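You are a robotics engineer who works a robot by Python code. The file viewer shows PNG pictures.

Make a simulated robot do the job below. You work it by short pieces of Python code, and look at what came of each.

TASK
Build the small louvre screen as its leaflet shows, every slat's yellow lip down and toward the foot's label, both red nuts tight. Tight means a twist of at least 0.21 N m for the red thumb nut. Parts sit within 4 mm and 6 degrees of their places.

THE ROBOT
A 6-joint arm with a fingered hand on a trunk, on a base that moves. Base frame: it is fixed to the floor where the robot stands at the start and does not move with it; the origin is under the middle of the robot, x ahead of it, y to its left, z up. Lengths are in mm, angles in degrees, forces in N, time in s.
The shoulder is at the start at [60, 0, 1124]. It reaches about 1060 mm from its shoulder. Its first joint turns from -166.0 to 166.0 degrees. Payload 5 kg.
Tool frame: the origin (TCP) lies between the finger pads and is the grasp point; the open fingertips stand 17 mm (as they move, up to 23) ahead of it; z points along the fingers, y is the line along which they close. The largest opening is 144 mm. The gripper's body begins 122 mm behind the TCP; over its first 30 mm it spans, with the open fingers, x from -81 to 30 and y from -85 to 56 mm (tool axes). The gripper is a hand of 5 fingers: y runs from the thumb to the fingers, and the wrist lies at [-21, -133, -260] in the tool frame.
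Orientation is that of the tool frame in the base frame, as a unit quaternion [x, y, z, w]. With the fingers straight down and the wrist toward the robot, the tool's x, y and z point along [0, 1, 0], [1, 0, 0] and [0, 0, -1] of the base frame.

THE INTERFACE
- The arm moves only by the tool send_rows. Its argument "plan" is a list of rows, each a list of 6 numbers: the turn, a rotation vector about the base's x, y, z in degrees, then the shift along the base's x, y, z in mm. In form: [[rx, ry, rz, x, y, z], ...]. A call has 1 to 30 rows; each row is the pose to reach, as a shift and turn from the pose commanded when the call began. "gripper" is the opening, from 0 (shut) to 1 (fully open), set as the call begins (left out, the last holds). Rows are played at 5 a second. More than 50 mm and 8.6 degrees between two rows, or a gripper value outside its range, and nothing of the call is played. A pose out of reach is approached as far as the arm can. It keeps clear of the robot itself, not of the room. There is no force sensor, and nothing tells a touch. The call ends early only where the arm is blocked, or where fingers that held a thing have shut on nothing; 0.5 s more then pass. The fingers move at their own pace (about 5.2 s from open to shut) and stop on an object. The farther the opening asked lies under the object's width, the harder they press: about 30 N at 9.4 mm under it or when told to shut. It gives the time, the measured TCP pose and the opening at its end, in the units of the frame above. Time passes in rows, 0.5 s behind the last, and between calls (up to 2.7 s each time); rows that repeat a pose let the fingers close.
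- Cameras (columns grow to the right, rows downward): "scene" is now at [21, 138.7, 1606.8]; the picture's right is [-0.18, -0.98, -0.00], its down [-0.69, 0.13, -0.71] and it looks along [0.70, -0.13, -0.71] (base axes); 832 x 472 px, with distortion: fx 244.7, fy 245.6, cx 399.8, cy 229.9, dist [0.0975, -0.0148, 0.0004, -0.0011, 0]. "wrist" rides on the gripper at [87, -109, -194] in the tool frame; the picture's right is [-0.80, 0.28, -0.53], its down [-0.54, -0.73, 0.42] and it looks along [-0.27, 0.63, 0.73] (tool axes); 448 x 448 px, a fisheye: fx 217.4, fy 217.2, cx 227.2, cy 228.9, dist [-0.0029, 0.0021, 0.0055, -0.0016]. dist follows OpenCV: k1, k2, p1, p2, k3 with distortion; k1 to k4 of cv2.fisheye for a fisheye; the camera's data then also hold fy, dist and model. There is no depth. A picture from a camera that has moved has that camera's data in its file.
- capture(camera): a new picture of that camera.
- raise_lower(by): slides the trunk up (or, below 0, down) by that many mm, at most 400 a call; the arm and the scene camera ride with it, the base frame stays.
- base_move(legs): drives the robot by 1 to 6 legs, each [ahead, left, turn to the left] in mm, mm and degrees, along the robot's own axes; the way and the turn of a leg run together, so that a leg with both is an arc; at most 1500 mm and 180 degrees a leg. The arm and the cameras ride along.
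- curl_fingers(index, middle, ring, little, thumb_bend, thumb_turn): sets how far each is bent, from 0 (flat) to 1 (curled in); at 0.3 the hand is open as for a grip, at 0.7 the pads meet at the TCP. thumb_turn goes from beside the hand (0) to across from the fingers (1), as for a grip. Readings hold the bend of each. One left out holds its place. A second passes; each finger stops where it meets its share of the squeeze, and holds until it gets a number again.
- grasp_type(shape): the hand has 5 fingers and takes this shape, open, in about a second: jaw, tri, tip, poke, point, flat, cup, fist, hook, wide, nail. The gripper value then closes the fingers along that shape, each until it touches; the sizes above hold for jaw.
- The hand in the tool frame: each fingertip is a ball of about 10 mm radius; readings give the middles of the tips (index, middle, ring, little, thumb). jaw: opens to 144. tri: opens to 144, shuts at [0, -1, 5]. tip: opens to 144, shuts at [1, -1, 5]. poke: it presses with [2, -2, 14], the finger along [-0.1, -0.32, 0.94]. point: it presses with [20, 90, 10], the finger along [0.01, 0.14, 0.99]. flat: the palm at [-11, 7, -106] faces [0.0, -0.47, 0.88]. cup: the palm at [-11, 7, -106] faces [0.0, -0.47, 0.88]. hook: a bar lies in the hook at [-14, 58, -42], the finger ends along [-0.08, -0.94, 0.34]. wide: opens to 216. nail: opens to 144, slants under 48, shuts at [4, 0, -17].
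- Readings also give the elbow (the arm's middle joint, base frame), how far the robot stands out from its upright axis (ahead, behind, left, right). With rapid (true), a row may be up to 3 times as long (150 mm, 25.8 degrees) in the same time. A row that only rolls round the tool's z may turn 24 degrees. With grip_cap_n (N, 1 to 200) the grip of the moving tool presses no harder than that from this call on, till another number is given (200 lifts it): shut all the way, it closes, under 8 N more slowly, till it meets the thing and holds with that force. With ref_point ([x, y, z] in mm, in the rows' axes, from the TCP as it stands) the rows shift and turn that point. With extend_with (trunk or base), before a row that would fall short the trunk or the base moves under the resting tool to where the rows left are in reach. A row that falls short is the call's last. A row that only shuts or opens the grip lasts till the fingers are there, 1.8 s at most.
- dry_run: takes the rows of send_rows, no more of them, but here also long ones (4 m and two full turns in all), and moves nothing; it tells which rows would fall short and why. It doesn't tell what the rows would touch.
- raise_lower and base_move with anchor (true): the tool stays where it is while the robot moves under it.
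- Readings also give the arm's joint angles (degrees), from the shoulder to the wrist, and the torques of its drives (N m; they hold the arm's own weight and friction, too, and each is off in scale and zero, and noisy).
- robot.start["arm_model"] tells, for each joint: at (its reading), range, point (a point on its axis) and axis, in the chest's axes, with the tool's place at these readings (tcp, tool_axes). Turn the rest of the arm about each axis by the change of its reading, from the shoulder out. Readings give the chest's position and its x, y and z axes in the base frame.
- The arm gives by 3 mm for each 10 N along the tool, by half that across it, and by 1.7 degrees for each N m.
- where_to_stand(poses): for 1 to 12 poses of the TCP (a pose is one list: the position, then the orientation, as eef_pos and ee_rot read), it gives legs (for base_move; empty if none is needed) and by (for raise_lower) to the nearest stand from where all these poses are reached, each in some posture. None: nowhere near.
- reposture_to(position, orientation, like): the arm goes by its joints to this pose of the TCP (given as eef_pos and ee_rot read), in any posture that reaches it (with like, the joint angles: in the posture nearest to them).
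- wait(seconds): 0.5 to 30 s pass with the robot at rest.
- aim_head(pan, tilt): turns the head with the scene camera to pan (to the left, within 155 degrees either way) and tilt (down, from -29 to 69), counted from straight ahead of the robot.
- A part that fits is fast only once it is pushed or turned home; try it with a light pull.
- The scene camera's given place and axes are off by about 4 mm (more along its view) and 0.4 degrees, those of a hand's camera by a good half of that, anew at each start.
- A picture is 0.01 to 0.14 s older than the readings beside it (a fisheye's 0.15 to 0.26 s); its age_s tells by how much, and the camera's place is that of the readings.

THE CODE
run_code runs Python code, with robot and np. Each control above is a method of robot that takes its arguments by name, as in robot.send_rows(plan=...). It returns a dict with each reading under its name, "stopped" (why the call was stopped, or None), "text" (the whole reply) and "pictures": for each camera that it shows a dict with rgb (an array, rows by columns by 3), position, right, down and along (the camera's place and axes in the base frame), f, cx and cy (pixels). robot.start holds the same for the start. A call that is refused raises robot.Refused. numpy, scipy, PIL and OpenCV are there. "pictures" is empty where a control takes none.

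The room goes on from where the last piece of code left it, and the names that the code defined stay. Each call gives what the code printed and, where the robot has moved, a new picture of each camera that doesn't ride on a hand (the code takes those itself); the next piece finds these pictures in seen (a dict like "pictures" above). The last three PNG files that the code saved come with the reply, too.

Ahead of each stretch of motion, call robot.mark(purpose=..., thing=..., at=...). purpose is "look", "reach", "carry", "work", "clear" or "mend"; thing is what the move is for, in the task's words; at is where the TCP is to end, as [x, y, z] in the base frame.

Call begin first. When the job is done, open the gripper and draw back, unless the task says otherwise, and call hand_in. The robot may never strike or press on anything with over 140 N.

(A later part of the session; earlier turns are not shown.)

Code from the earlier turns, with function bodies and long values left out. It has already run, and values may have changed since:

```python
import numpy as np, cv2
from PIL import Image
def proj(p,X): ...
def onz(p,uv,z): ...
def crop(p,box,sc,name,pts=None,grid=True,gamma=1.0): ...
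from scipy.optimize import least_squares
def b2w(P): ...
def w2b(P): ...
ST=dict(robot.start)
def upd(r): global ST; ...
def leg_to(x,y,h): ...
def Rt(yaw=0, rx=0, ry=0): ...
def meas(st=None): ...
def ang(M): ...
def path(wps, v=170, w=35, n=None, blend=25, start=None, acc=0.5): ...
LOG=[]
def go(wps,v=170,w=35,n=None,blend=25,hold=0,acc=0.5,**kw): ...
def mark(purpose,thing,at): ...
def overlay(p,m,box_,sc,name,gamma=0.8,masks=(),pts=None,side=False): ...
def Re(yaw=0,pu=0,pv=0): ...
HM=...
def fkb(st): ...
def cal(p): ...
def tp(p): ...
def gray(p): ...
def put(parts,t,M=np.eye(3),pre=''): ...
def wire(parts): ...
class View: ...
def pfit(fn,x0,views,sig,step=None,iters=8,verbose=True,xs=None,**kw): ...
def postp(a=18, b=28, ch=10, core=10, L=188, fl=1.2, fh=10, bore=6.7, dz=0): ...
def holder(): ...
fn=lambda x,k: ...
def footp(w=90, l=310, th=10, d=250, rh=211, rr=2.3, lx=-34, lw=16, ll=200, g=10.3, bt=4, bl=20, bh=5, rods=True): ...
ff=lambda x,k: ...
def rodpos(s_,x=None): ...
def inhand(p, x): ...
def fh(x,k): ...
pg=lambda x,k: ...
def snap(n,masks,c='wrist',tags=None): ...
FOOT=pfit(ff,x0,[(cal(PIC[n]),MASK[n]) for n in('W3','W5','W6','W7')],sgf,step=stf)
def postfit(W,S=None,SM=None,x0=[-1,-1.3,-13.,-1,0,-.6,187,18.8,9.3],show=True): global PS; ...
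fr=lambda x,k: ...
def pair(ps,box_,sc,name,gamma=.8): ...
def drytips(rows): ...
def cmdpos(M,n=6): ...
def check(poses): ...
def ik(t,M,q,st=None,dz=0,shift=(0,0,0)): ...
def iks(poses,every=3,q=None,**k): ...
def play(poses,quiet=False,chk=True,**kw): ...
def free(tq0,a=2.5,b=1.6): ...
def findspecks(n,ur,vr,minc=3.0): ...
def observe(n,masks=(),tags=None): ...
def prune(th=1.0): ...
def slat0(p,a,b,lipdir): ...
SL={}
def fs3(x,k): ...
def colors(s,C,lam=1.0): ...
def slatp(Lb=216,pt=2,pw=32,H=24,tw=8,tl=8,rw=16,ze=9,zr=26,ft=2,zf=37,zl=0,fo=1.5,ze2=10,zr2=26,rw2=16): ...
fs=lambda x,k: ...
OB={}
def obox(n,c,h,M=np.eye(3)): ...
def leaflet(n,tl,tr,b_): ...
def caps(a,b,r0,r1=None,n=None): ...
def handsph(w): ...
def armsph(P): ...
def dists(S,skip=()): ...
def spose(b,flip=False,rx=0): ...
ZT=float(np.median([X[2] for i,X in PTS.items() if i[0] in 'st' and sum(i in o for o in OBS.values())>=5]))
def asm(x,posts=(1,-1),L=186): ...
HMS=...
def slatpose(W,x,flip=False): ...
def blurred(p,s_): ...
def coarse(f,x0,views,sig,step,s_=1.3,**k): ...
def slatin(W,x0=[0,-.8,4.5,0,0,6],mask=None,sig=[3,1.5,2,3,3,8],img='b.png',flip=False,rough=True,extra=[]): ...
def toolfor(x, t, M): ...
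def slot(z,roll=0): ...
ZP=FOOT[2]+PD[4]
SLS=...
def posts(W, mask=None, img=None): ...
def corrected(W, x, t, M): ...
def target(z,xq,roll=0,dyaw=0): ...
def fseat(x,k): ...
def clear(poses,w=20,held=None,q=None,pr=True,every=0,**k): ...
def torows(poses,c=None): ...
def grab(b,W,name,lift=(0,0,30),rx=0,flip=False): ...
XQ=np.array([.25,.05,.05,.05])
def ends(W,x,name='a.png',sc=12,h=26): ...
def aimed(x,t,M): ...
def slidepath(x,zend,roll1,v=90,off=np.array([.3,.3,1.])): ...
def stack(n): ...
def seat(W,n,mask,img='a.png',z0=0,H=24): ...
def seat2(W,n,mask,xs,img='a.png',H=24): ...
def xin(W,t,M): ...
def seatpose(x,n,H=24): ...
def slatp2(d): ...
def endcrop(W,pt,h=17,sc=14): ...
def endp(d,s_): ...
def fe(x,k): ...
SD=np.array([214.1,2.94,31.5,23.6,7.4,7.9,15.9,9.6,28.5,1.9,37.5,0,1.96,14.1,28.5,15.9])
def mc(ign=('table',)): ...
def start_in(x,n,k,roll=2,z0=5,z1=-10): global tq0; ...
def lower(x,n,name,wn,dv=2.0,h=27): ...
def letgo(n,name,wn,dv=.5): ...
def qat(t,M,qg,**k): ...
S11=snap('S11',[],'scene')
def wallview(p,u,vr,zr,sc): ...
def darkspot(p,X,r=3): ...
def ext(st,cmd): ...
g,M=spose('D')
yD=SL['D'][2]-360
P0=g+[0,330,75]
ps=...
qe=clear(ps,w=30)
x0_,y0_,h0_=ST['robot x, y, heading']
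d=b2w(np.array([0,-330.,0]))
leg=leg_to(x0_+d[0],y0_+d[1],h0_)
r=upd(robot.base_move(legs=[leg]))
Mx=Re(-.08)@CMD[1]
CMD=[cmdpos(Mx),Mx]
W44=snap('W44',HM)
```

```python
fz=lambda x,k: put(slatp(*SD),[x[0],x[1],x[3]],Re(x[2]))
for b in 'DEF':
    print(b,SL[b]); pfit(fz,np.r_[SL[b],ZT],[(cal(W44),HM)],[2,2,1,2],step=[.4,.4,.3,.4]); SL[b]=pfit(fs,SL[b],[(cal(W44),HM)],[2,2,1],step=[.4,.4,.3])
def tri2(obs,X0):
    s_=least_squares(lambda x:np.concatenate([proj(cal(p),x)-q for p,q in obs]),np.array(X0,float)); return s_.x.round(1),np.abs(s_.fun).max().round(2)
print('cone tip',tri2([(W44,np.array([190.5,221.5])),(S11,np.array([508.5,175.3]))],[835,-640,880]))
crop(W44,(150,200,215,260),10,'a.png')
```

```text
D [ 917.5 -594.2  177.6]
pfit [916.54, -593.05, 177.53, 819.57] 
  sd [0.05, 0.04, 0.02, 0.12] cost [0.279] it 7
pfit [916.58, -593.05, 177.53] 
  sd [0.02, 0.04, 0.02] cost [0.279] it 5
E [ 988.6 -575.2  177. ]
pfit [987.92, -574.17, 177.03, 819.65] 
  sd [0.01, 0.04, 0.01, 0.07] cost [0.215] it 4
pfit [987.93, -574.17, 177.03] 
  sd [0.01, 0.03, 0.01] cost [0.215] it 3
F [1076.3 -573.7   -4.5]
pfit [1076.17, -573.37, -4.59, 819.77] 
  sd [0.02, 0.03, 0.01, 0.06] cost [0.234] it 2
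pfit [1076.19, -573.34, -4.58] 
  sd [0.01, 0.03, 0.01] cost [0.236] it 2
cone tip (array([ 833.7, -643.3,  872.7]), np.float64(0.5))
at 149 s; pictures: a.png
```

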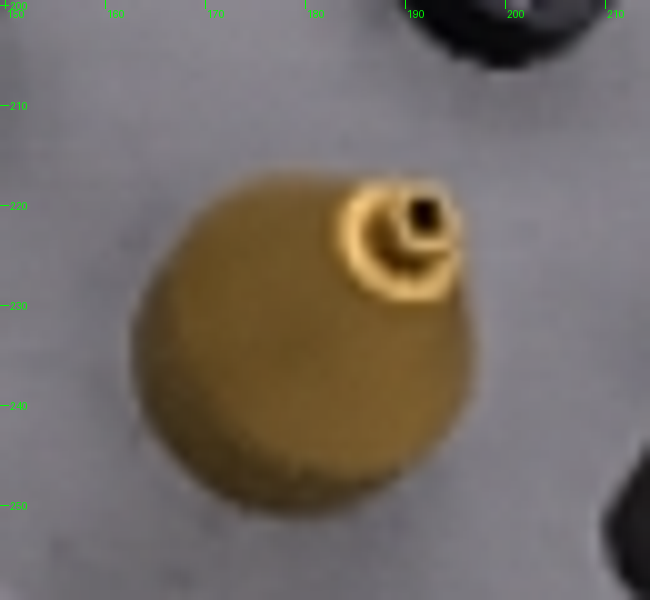

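```python
obox('cone',[833,-642,835],[24,24,16]); obox('conetip',[833,-642,862],[9,9,17]); OB.pop('slatD')
g,M=spose('D'); clear(path([(g,M)]),w=26); assert mc()>12
def grab(b,W,name,rx=0,flip=False,dz=0,v=80,off=None):
    g,M=spose(b,flip,rx); g=g-((tp(W)[0]-CMD[0]) if off is None else off)+[0,0,dz]; print('grasp',g)
    mark('reach',name,g); go(([(g+[0,0,18],M)] if CMD[0][2]-g[2]>40 else [])+[(g,M)],v=v,blend=12,gripper=14/144)
    play([(g,M)]*3,gripper=0,grip_cap_n=16)
    return g,M
g,M=grab('D',W44,'fourth slat',v=100,off=np.array([-.8,-.3,0]))
W45=snap('W45',HMS); xi=slatin(W45,[0,-.8,3.5,0,0,3]); print(tp(W45)[0],ext(*LOG[-1]))
```

```text
5 rows;  clear {('arm', 'wall'): (39, 0), ('hand', 'barrel'): (10, 4), ('hand', 'conetip'): (18, 4), ('hand', 'cone'): (10, 4), ('hand', 'slatE'): (15, 4), ('hand', 'table'): (23, 4)} 
  qmin [ 31.8  55.3  54.7 -63.7 118.6 105.6] qmax [ 32.1  59.5  57.3 -57.1 128.7 114. ] qend [ 31.8  59.5  57.3 -57.1 118.6 114. ] maxstep [0.1 1.6 1.  2.6 4.  3.3]
Traceback (most recent call last):
  File "code110", line 2, in <module>
    g,M=spose('D'); clear(path([(g,M)]),w=26); assert mc()>12
                                                      ^^^^^^^
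AssertionError
at 149 s; pictures: none, as the robot has not moved
```

```python
obox('barrel',[772,-535,850],[26,26,31]); obox('barrelplate',[772,-535,824],[46,46,5])
g,M=spose('D'); clear(path([(g,M)]),w=16); assert mc()>12
def grab(b,W,name,rx=0,flip=False,dz=0,v=80,off=None):
    g,M=spose(b,flip,rx); g=g-((tp(W)[0]-CMD[0]) if off is None else off)+[0,0,dz]; print('grasp',g)
    mark('reach',name,g); go(([(g+[0,0,18],M)] if CMD[0][2]-g[2]>40 else [])+[(g,M)],v=v,blend=12,gripper=14/144)
    play([(g,M)]*3,gripper=0,grip_cap_n=16)
    return g,M
g,M=grab('D',W44,'fourth slat',v=100,off=np.array([-.8,-.3,-.5]))
W45=snap('W45',HMS); xi=slatin(W45,[0,-.8,3.5,0,0,3]); print(tp(W45)[0],ext(*LOG[-1]))
```

```text
5 rows;  clear {('arm', 'wall'): (39, 0), ('hand', 'cone'): (13, 4), ('hand', 'slatE'): (19, 4), ('hand', 'conetip'): (18, 4), ('hand', 'table'): (23, 4)} 
  qmin [ 31.8  55.3  54.7 -63.7 118.6 105.6] qmax [ 32.1  59.5  57.3 -57.1 128.7 114. ] qend [ 31.8  59.5  57.3 -57.1 118.6 114. ] maxstep [0.1 1.6 1.  2.6 4.  3.3]
grasp [ 914.9 -592.6  858.4]
t 151.1 pos [ 915.4 -592.4  860. ] ang [177.59, -0.12, -0.23] cmd [ 914.9 -592.6  858.4] [177.53, 0.0, 0.0] w 13.5 stop None
  q [31.6, 59.5, 0.0, 57.3, -57.2, 119.0, 113.8] tq [2.09, -37.39, 0.52, -14.45, -1.23, 0.61, -0.27] chest z 1123.0
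  tips [[11.3, 16.9, 5.9], [-12.0, 17.1, 5.7], [-35.4, -9.0, -79.2], [-51.1, -12.7, -87.0], [0.5, -18.9, 4.5]] [0.66, 0.66, 0.95, 0.96, 0.67, 1.0]
t 153.0 pos [ 915.3 -590.2  860.7] ang [177.59, -0.14, -0.39] cmd [ 914.9 -592.6  858.4] [177.53, 0.0, 0.0] w 0.3 stop None
  q [31.6, 59.4, 0.0, 57.2, -57.2, 119.1, 113.6] tq [2.3, -35.89, 0.21, -15.16, -1.41, 0.53, -0.21] chest z 1123.0
  tips [[12.7, 8.2, 5.2], [-12.2, 9.5, 4.6], [-35.7, -8.8, -90.7], [-51.5, -8.9, -98.5], [-0.4, -9.4, 3.5]] [0.7, 0.7, 1.0, 1.0, 0.7, 1.0]
{'o': 1, 'oo': 1, 's': 2}
W45 4 dx [-0.07, -0.71, 0.55, 0.05, -0.0, 0.04] med 0.747
pfit [2.92, 0.12, 4.02, 0.22, 0.59, 4.27] 
  sd [0.03, 0.03, 0.05, 0.02, 0.03, 0.06] cost [0.265] it 11
  slat in bench [919.35, -595.95, 821.89] [177.84, 0.22, 4.19]
[ 915.2 -592.8  859.7] (np.float64(1112.8), np.float64(1052.8), np.float64(1106.4))
at 153 s; pictures: scene, b.png
```

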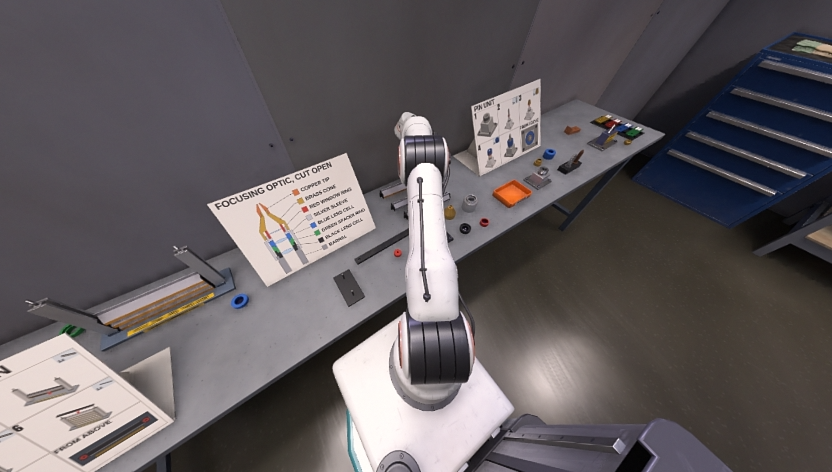

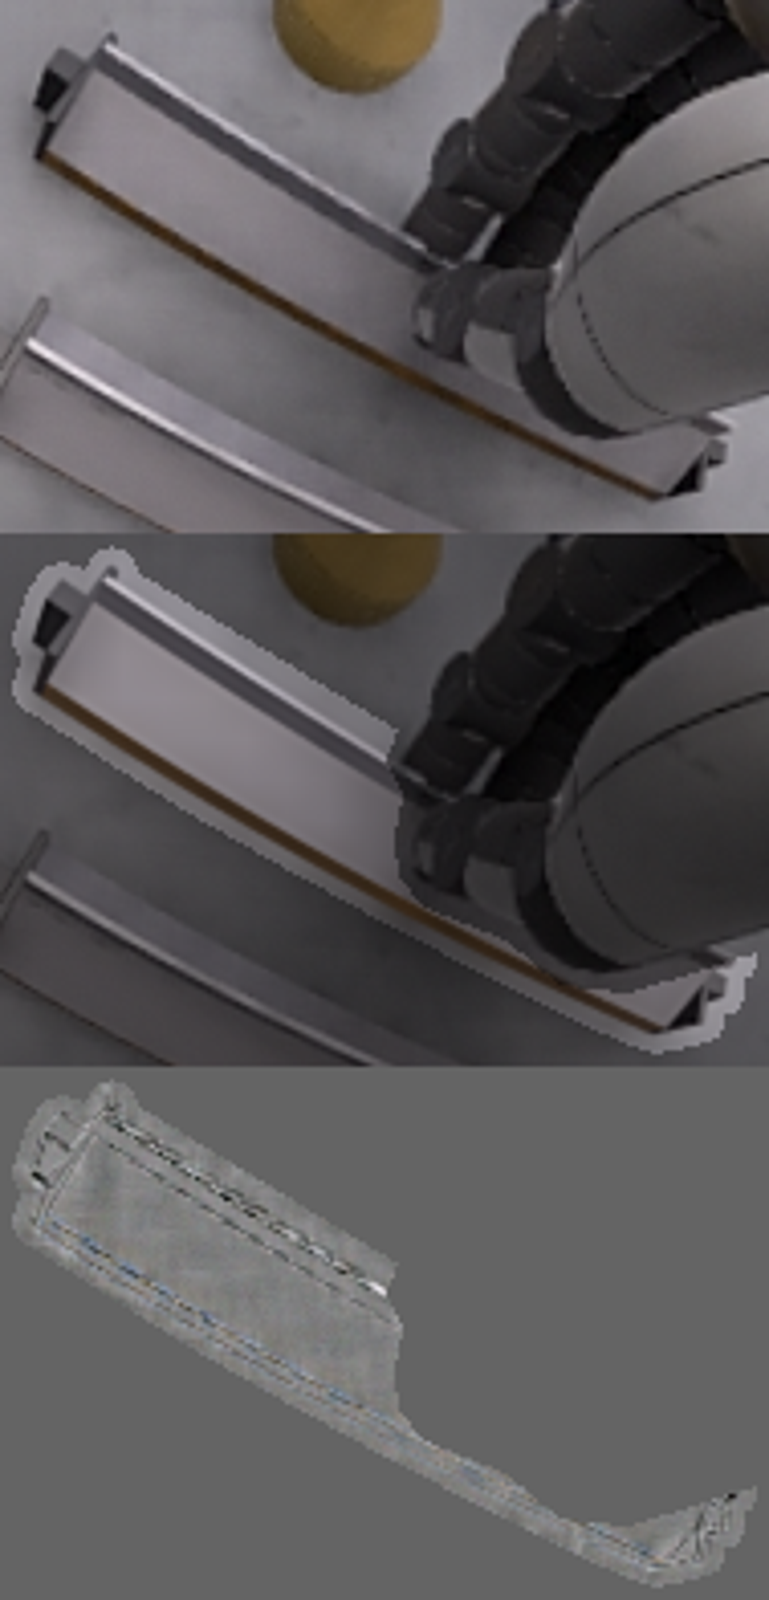

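```python
xe=xi+[0,0,0,0,-1,1.5]
T,MT=aimed(xe,*slot(ZP+11,roll=1.5)); print(T,ang(MT))
ps=path([(CMD[0]+[-3,6,70],Rt(yD+4)),(np.array([865,-300,1010.]),Rt(-128)),(np.array([870,20,1075.]),Rt(-70,-1)),(np.array([945,240,1088.]),Rt(-26,-2)),(T+[-8,-2,24],MT),(T,MT)],v=215,w=41,blend=22)
ps+=[ps[-1]]
clear(ps[:-5],w=2,held=SLS)
assert mc(('table','cone'))>12 and len(ps)<=30
mark('carry','fourth slat',T); play(ps)
def hoverlook(n,x,k):
    W=snap(n,HMS); x=slatin(W,x,rough=True,extra=asm(FOOT[:4])+stack(k),img='b.png'); print('off',tp(W)[0]-CMD[0],ang(tp(W)[1])-ang(CMD[1]))
    posts.extra=put(slatp(*SD),*slatpose(W,x),'S')+stack(k); posts(W); ends(W,x); return W,x
W46,xi=hoverlook('W46',xe,3)
```

```text
[1022.8  300.4 1066.4] [-0.8 -4.3  0.4]
24 rows;  clear {('hand', 'table'): (32, 0), ('hand', 'cone'): (22, 0), ('hand', 'slatE'): (29, 0), ('hand', 'conetip'): (24, 0), ('part', 'table'): (9, 0), ('part', 'slatE'): (34, 1), ('part', 'postR'): (32, 19), ('part', 'rodR'): (24, 19)} 
  qmin [-53.    8.6  57.7 -67.4  78.1  62.9] qmax [ 31.6  58.6 111.3 -57.5 121.7 113.2] qend [-52.1  30.   74.7 -63.2  78.1  62.9] maxstep [ 6.1  7.1 10.3  2.1  6.6  5.2]
t 159.7 pos [1021.8  302.1 1067.2] ang [-0.94, -4.17, 0.01] cmd [1022.8  300.4 1066.4] [-0.81, -4.27, 0.43] w 0.3 stop None
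  q [-48.8, 36.2, 0.0, 68.7, -55.8, 61.6, 51.5] tq [2.1, -35.98, 0.23, -19.82, -2.21, -1.53, -0.27] chest z 1124.6
  tips [[11.8, 9.1, 5.6], [-12.7, 9.4, 5.6], [-36.3, -6.5, -92.5], [-52.9, -6.7, -100.0], [-0.4, -9.4, 3.5]] [0.7, 0.7, 1.0, 1.0, 0.7, 1.0]
{'o': 54, 'oo': 35, 'f': 2, 't': 1, 'h': 1, 'c': 1, 's': 14, 'k': 2}
W46 110 dx [-0.8, -1.9, 1.06, -0.08, -0.0, -0.1] med 0.034
pfit [2.61, -0.43, 4.03, 2.44, 1.0, 6.02] 
  sd [0.03, 0.04, 0.06, 0.02, 0.04, 0.08] cost [0.316] it 3
  slat in bench [1019.1, 307.13, 1028.59] [1.69, 0.93, 1.79]
off [-0.6  3.7  0.2] [-0.   0.  -0.3]
pfit [-0.59, 0.41, -0.35, -0.78, 0.83, -0.92, -0.17] 
  sd [0.08, 0.05, 0.07, 0.12, 0.14, 0.27, 0.2] cost [0.525] it 7
at 160 s; pictures: scene, b.png, a.png
```

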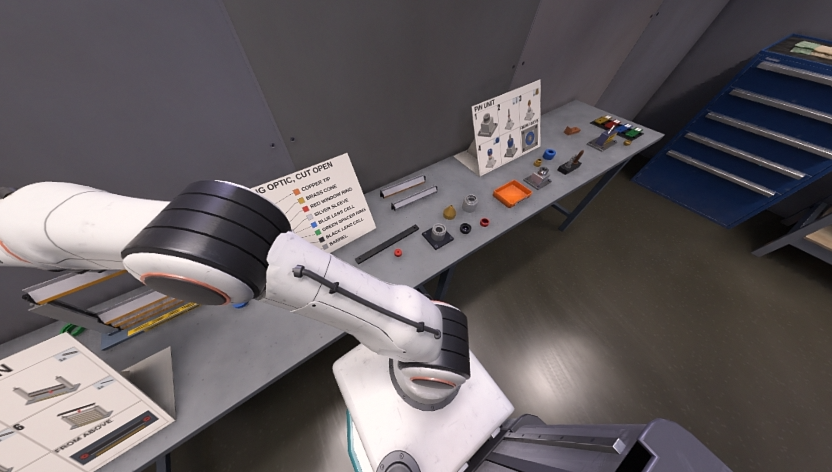

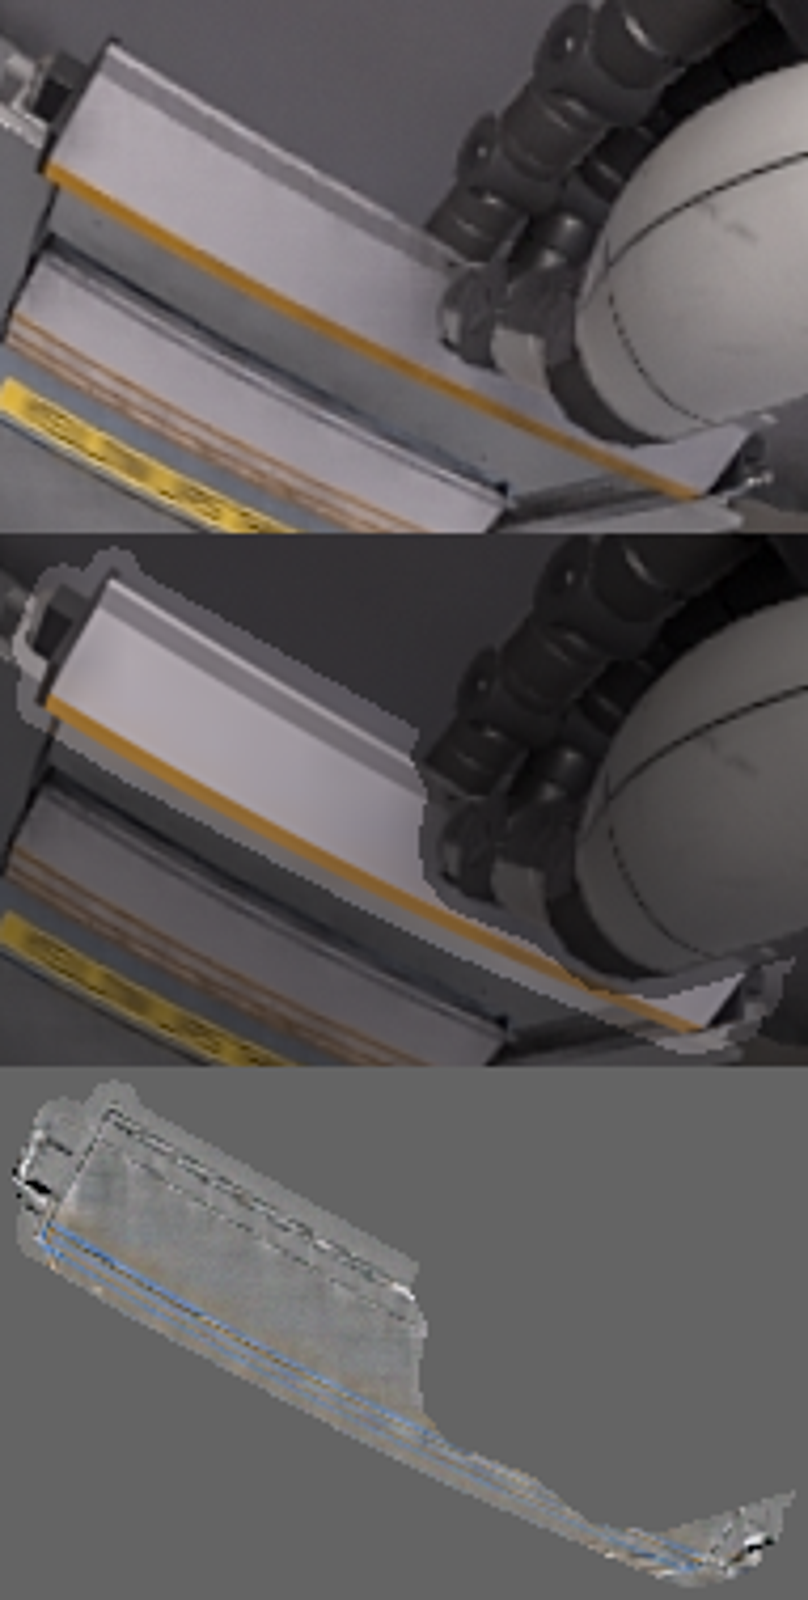

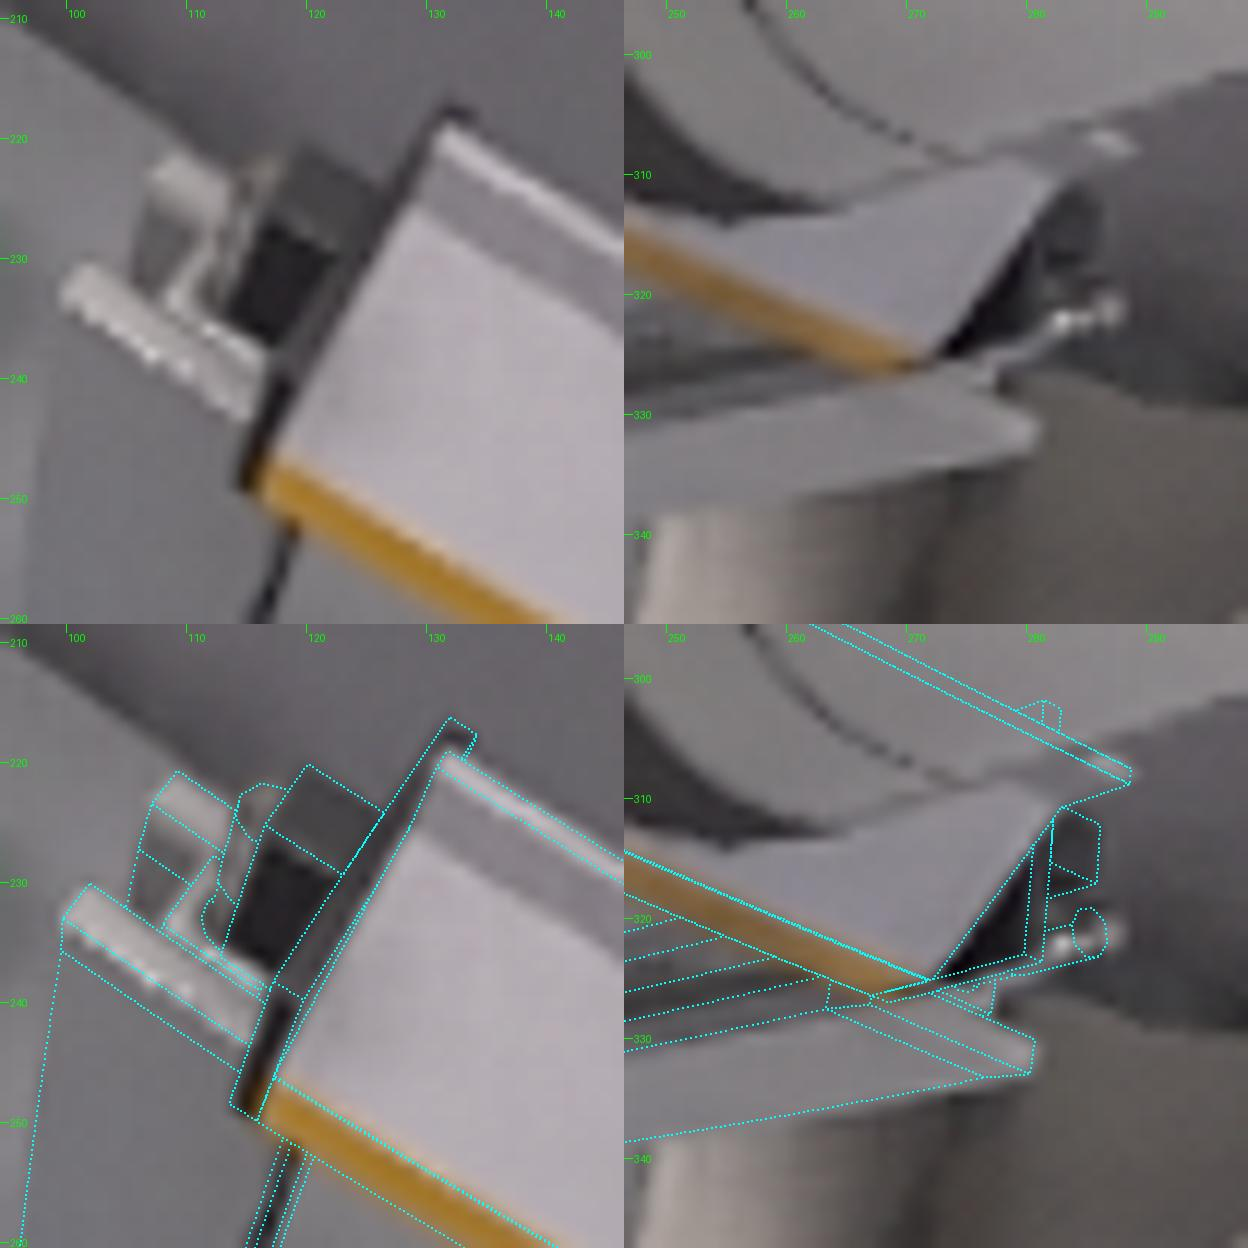

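```python
OFF=np.array([-.3,3.1,.2])
a=aimed(xi,*target(ZP+4.5,XQ,2)); go([a],v=25,w=7,hold=1,acc=.3)
W47,xi2=hoverlook('W47',xi,3)
```

```text
t 160.8 pos [1024.2  297.3 1061.4] ang [-3.03, -3.87, -1.11] cmd [1024.1  296.9 1059.7] [-3.09, -4.06, -0.83] w 0.3 stop None
  q [-48.9, 37.5, 0.0, 67.4, -57.5, 64.5, 52.1] tq [2.04, -35.82, -0.24, -19.8, -2.35, -1.45, -0.31] chest z 1124.6
  tips [[11.8, 9.1, 5.6], [-12.7, 9.4, 5.6], [-36.3, -6.5, -92.5], [-52.9, -6.7, -100.0], [-0.4, -9.4, 3.5]] [0.7, 0.7, 1.0, 1.0, 0.7, 1.0]
{'o': 7, 'f': 2, 't': 2, 'h': 1, 'c': 1, 's': 14, 'k': 2}
W47 29 dx [-1.7, 0.12, 0.45, 0.18, -0.15, -0.23] med 0.078
pfit [2.62, -0.39, 3.92, 0.67, 0.7, 5.92] 
  sd [0.03, 0.04, 0.06, 0.02, 0.04, 0.07] cost [0.324] it 4
  slat in bench [1020.69, 300.25, 1022.94] [-2.07, -0.4, 1.99]
off [-0.3  0.9  1.2] [ 0.4  0.1 -0.2]
pfit [0.37, 0.37, 0.08, -1.17, 0.59, 0.36, -0.67] 
  sd [0.06, 0.03, 0.07, 0.12, 0.12, 0.15, 0.19] cost [0.528] it 7
at 161 s; pictures: scene, b.png, a.png
```

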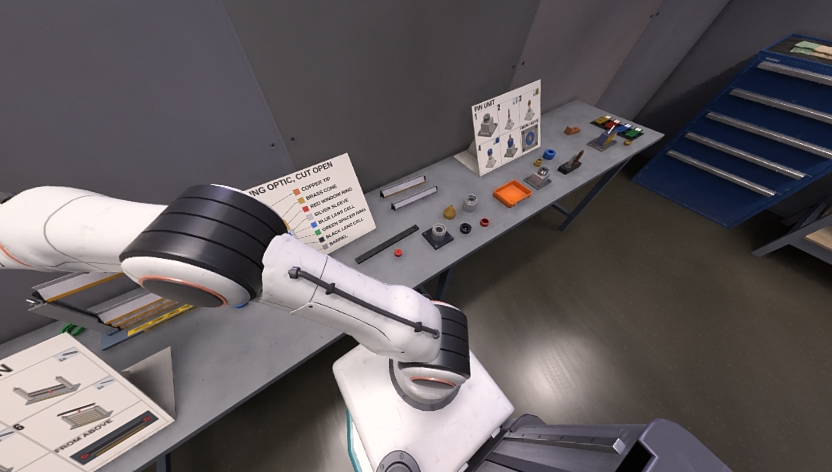

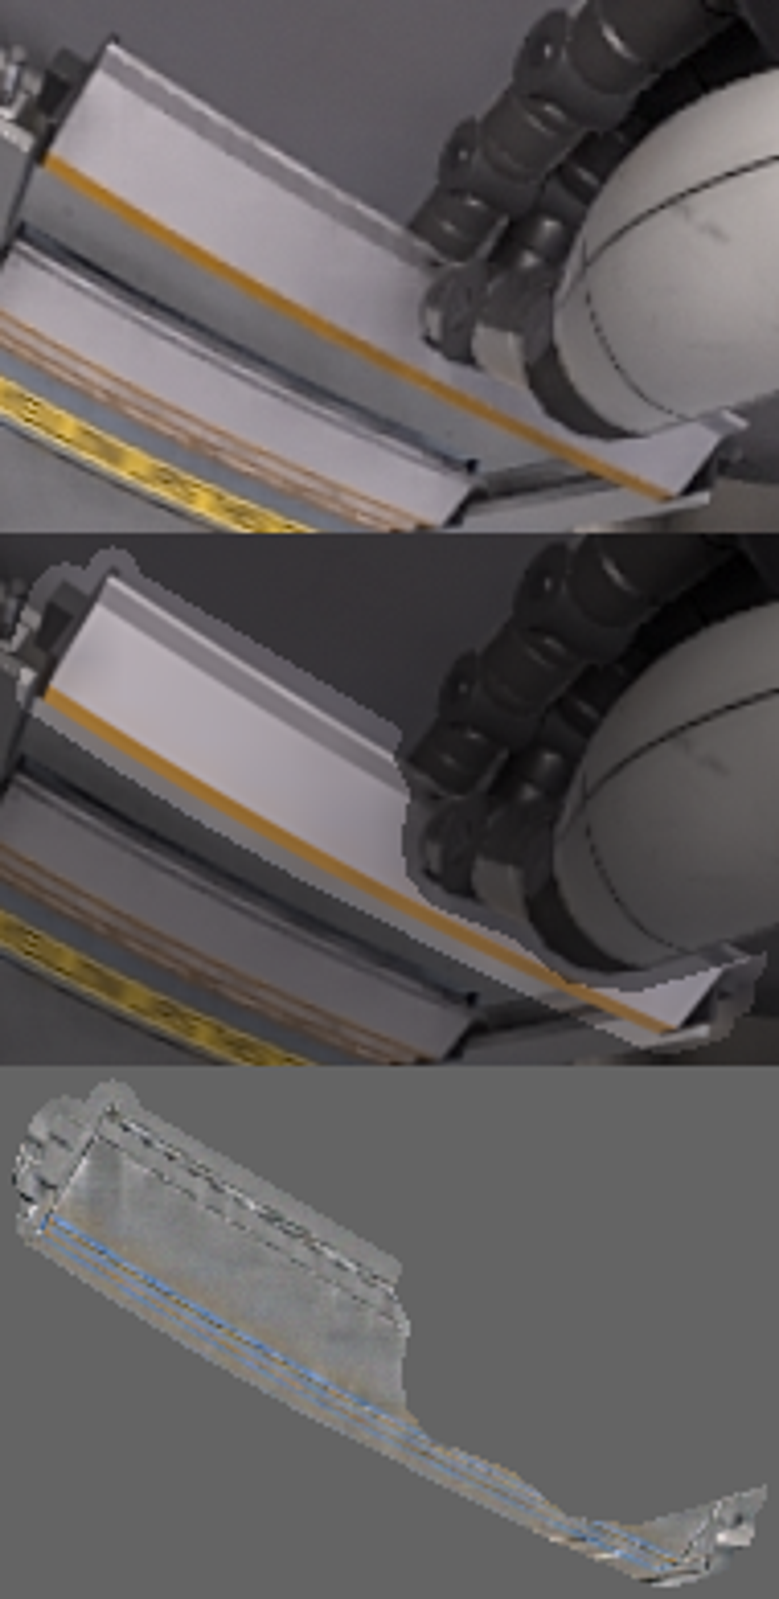

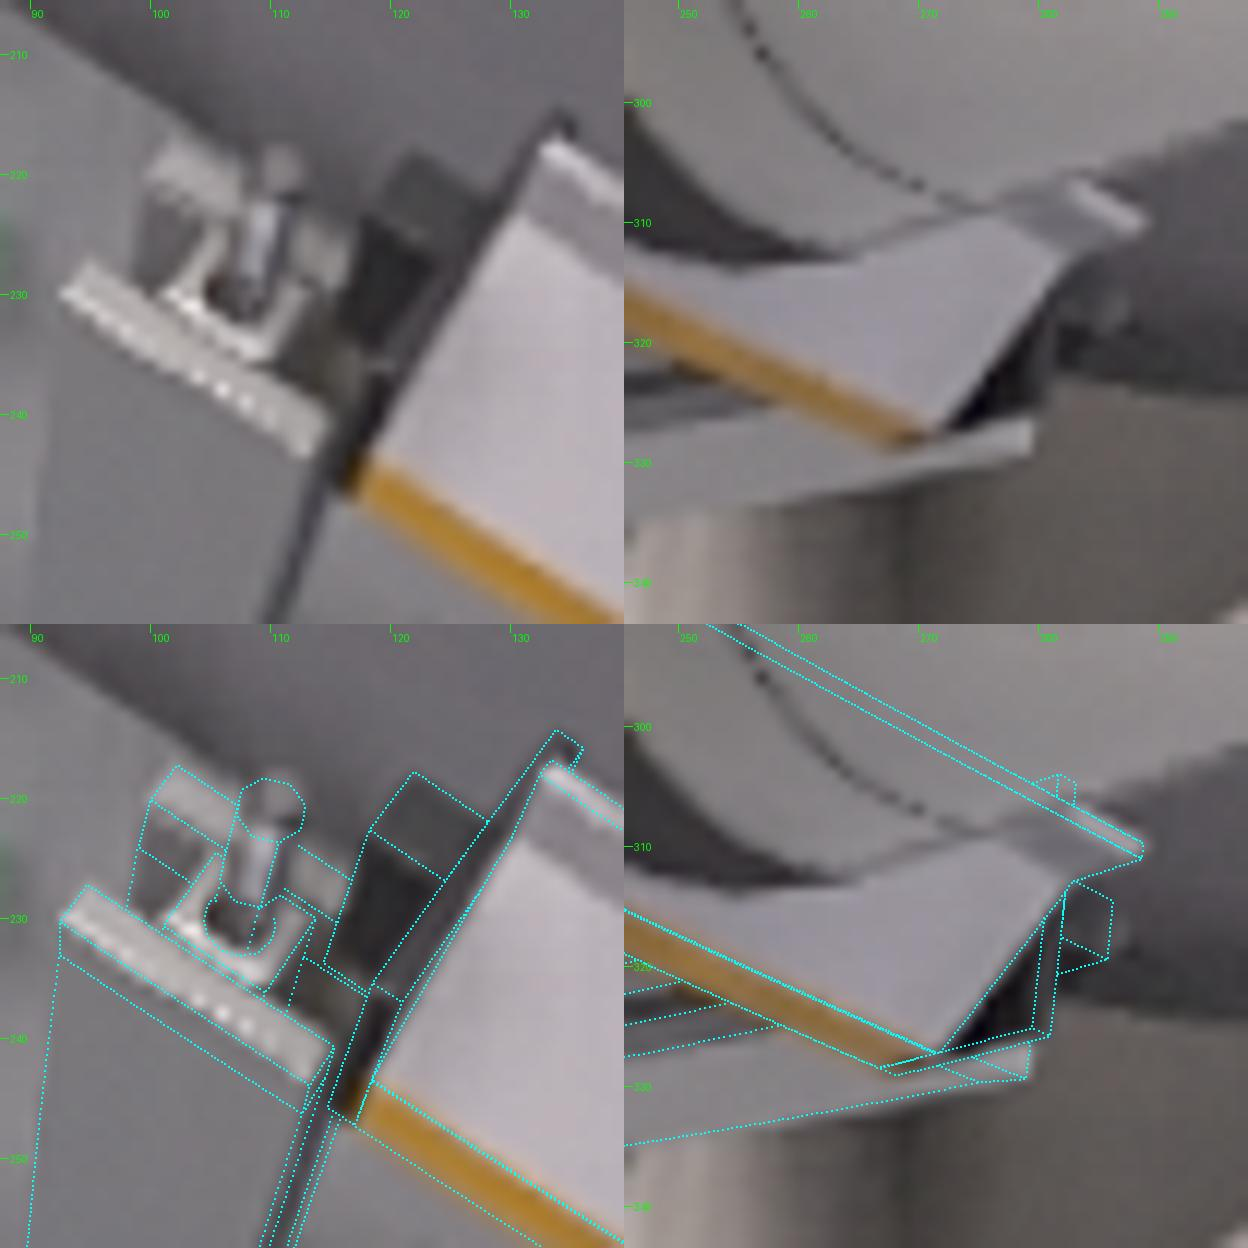

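```python
OFF=np.array([-.3,1.6,.8])
W48,xi3=start_in(xi2+[0,0,0,.15,-.2,0],'W48',3,z0=4.5)
```

```text
[1024.2  298.4 1058.9] [-1.5 -3.9 -0.4]
t 162.5 pos [1023.9  298.7 1042.7] ang [-1.48, -4.13, -0.79] cmd [1024.2  298.4 1044.4] [-1.45, -3.92, -0.44] w 0.3 stop None
  q [-48.6, 37.5, 0.0, 69.9, -57.0, 60.6, 53.9] tq [2.72, -36.27, 0.43, -18.67, -2.38, -1.29, -0.22] chest z 1124.6
  tips [[12.2, 8.2, 5.1], [-12.7, 9.4, 5.6], [-36.3, -6.5, -92.5], [-52.9, -6.7, -100.0], [-0.4, -9.4, 3.5]] [0.7, 0.7, 1.0, 1.0, 0.7, 1.0]
  dtq [0.68, -0.45, 0.67, 1.13, -0.03, 0.16, 0.09]
{'o': 49, 'oo': 30, 'f': 2, 't': 2, 'h': 1, 'c': 1, 's': 15, 'k': 2}
W48 102 dx [-0.44, 0.08, 0.21, 0.01, 0.05, -0.1] med 0.044
pfit [2.6, -0.49, 3.7, 1.15, 1.08, 6.02] 
  sd [0.03, 0.04, 0.06, 0.02, 0.04, 0.07] cost [0.332] it 5
  slat in bench [1021.05, 300.86, 1005.91] [-0.37, 0.19, 1.98]
[ 0.1 -0.2 -0.9]
at 163 s; pictures: scene, a.png
```

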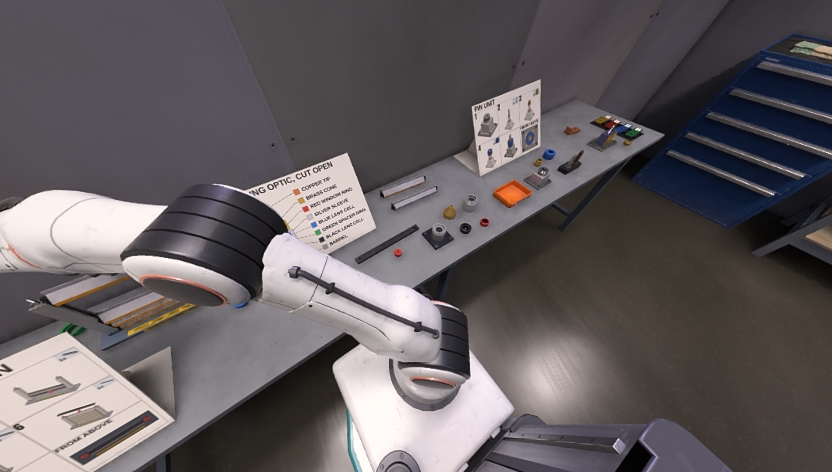

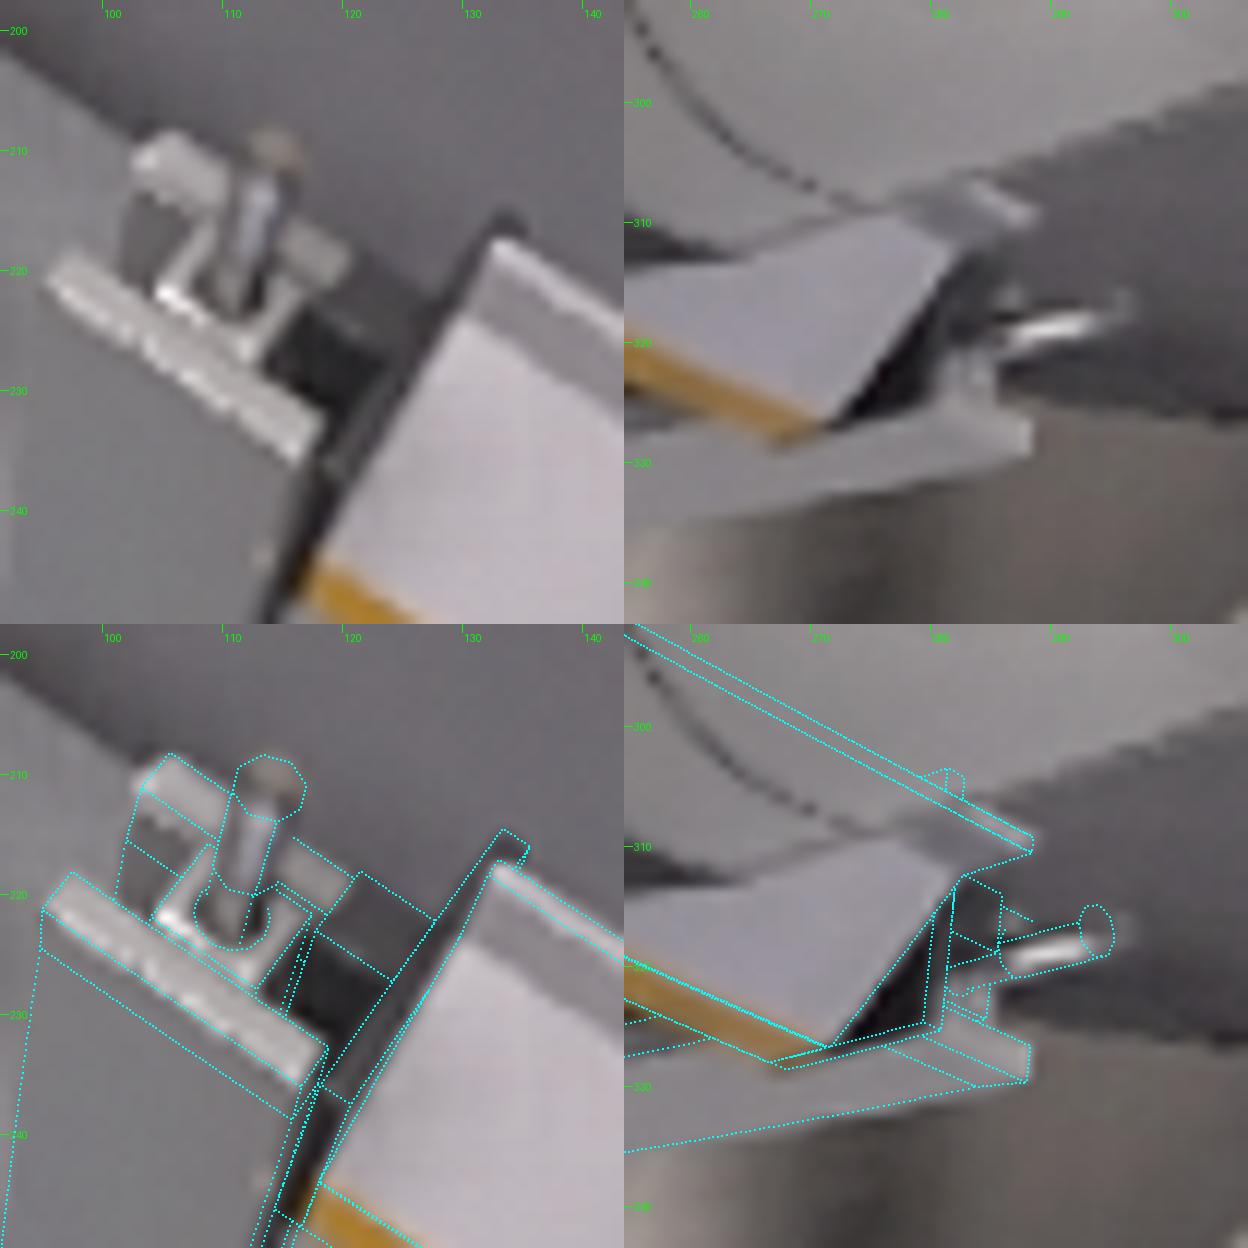

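```python
OFF=np.array([.1,-.2,-.7])
W49,xi4=lower(xi3+[0,0,0,-.2,-.2,0],4,'fourth slat','W49')
```

```text
10 rows;  clear {('hand', 'postR'): (30, 5), ('hand', 'stack'): (36, 8)} 
  qmin [-48.7  37.3  70.6 -59.7  53.5  54.3] qmax [-48.3  41.7  74.  -56.5  59.6  63.3] qend [-48.7  41.7  73.7 -59.7  53.6  63.3] maxstep [0.1 1.  0.9 0.8 1.5 2.3]
t 164.6 pos [1023.8  301.2  970.7] ang [-1.48, -3.9, -0.91] cmd [1023.8  302.2  969.6] [-1.54, -4.03, -0.81] w 0.3 stop None
  q [-48.9, 41.9, 0.0, 73.2, -59.5, 54.2, 62.7] tq [0.88, -37.23, 0.38, -19.54, -2.04, -1.68, -0.09] chest z 1124.6
  tips [[12.2, 8.2, 5.1], [-12.7, 9.4, 5.6], [-36.3, -6.5, -92.5], [-52.9, -6.7, -100.0], [-1.6, -8.9, 3.6]] [0.7, 0.7, 1.0, 1.0, 0.7, 1.0]
{'o': 30, 'oo': 14, 'f': 2, 'h': 1, 'c': 1, 's': 13, 'k': 1}
W49 62 dx [-0.38, -0.72, 0.33, 0.06, -0.04, 0.05] med 0.043
pfit [2.27, -0.99, 3.57, 1.23, 0.72, 4.89] 
  sd [0.03, 0.04, 0.06, 0.02, 0.04, 0.07] cost [0.328] it 7
  slat in bench [1021.03, 303.6, 932.11] [-0.32, -0.25, 1.0]
[ 0.5 -0.7  0.2]
at 165 s; pictures: scene, b.png
```

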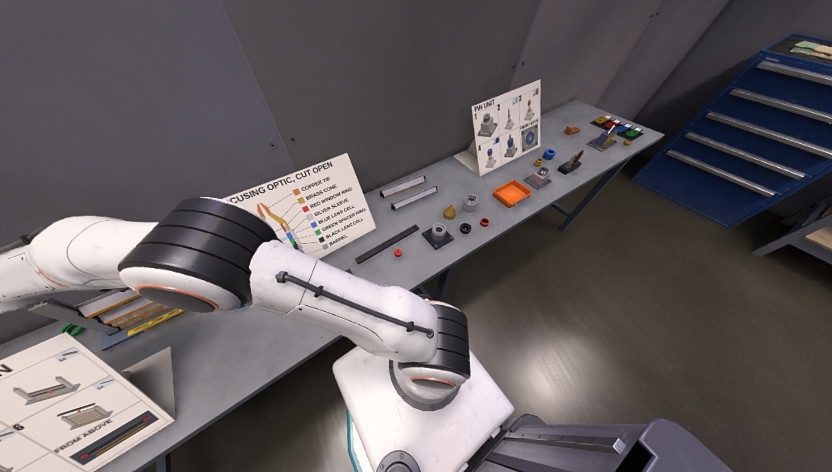

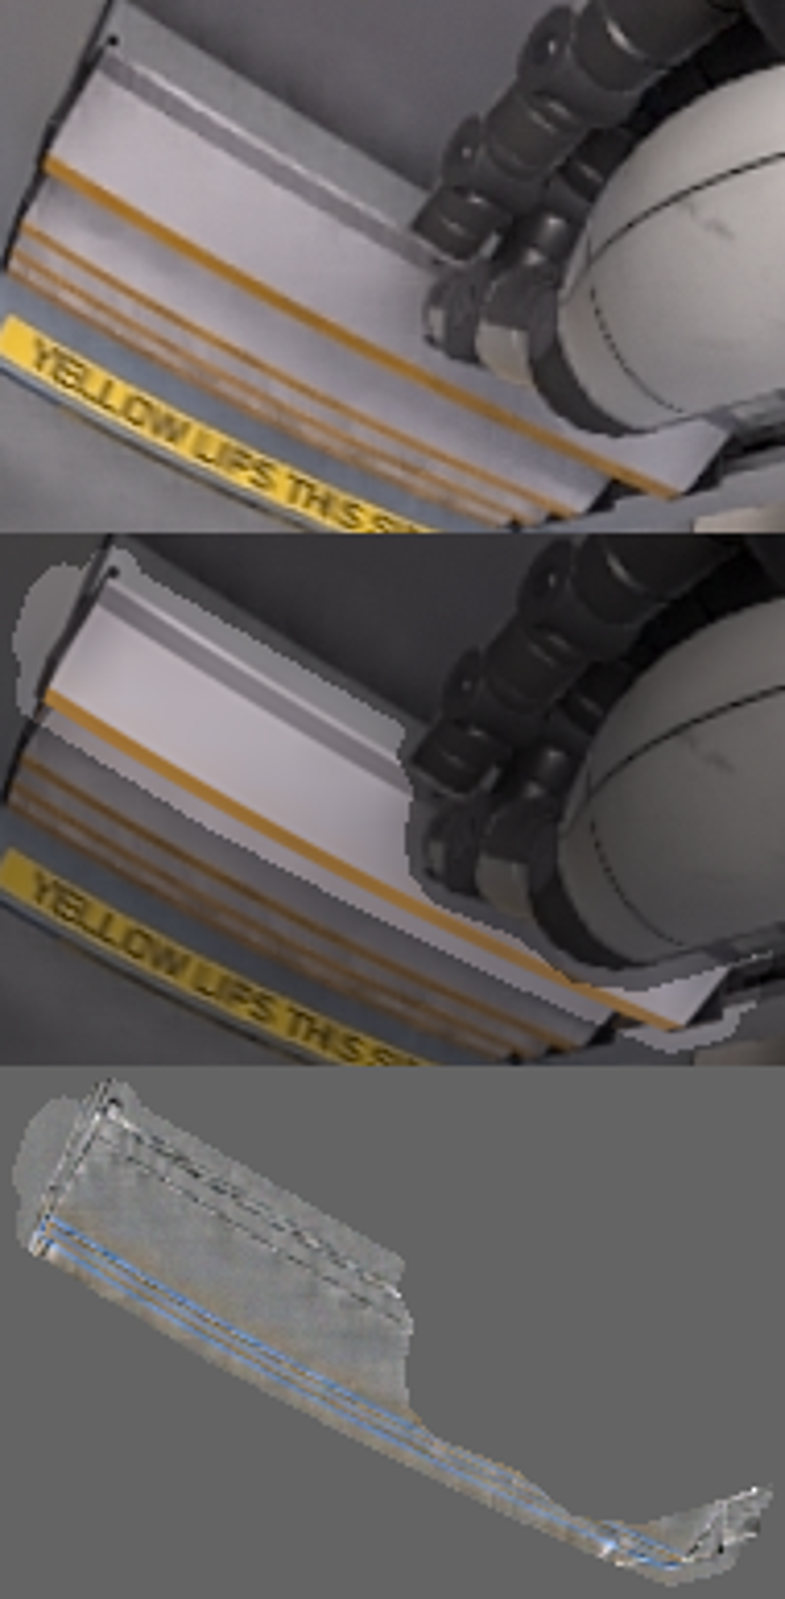

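```python
W50=letgo(4,'fourth slat','W50',dv=.3)
```

```text
t 166.5 pos [1023.8  302.5  968.9] ang [-1.48, -3.9, -0.91] cmd [1023.8  302.5  969.6] [-1.54, -4.03, -0.81] w 14.7 stop None
  q [-48.9, 42.2, 0.0, 72.9, -59.5, 54.2, 62.8] tq [1.72, -36.54, 0.08, -18.19, -2.09, -1.06, -0.22] chest z 1124.6
  tips [[13.0, 17.6, 4.4], [-11.5, 17.4, 4.8], [-35.1, -9.6, -78.3], [-52.5, -11.4, -89.1], [1.1, -19.3, 5.3]] [0.66, 0.66, 0.95, 0.97, 0.66, 1.0]
{'o': 20, 'oo': 7, 'f': 2, 'h': 1, 'c': 1, 's': 12, 'k': 1}
W50 44 dx [-1.23, 0.03, 1.42, 0.01, -0.05, 0.01] med 0.047
pfit [0.02, 0.22, -0.04, 0.5, 0.93, 1.41, -0.25, 0.22, 0.22, 0.96, 1.1, 0.16] 
  sd [0.01, 0.02, 0.01, 0.04, 0.03, 0.06, 0.04, 0.07, 0.04, 0.05, 0.09, 0.02] cost [0.593] it 13
pfit [0.02, 0.23, -0.04, 2.31, -0.84, 4.81, 2.68, -7.73, 0.21, 1.06, 1.05, 0.37] 
  sd [0.01, 0.02, 0.01, 0.05, 0.04, 0.09, 0.05, 0.09, 0.04, 0.05, 0.1, 0.03] cost [0.701] it 13
pfit [0.02, 0.22, -0.04, -0.42, 0.79, 4.22, -0.01, -0.95, 0.23, 0.98, 1.06, 0.27] 
  sd [0.01, 0.02, 0.01, 0.04, 0.03, 0.07, 0.05, 0.08, 0.04, 0.05, 0.09, 0.02] cost [0.595] it 13
at 167 s; pictures: scene, a.png, b.png
```

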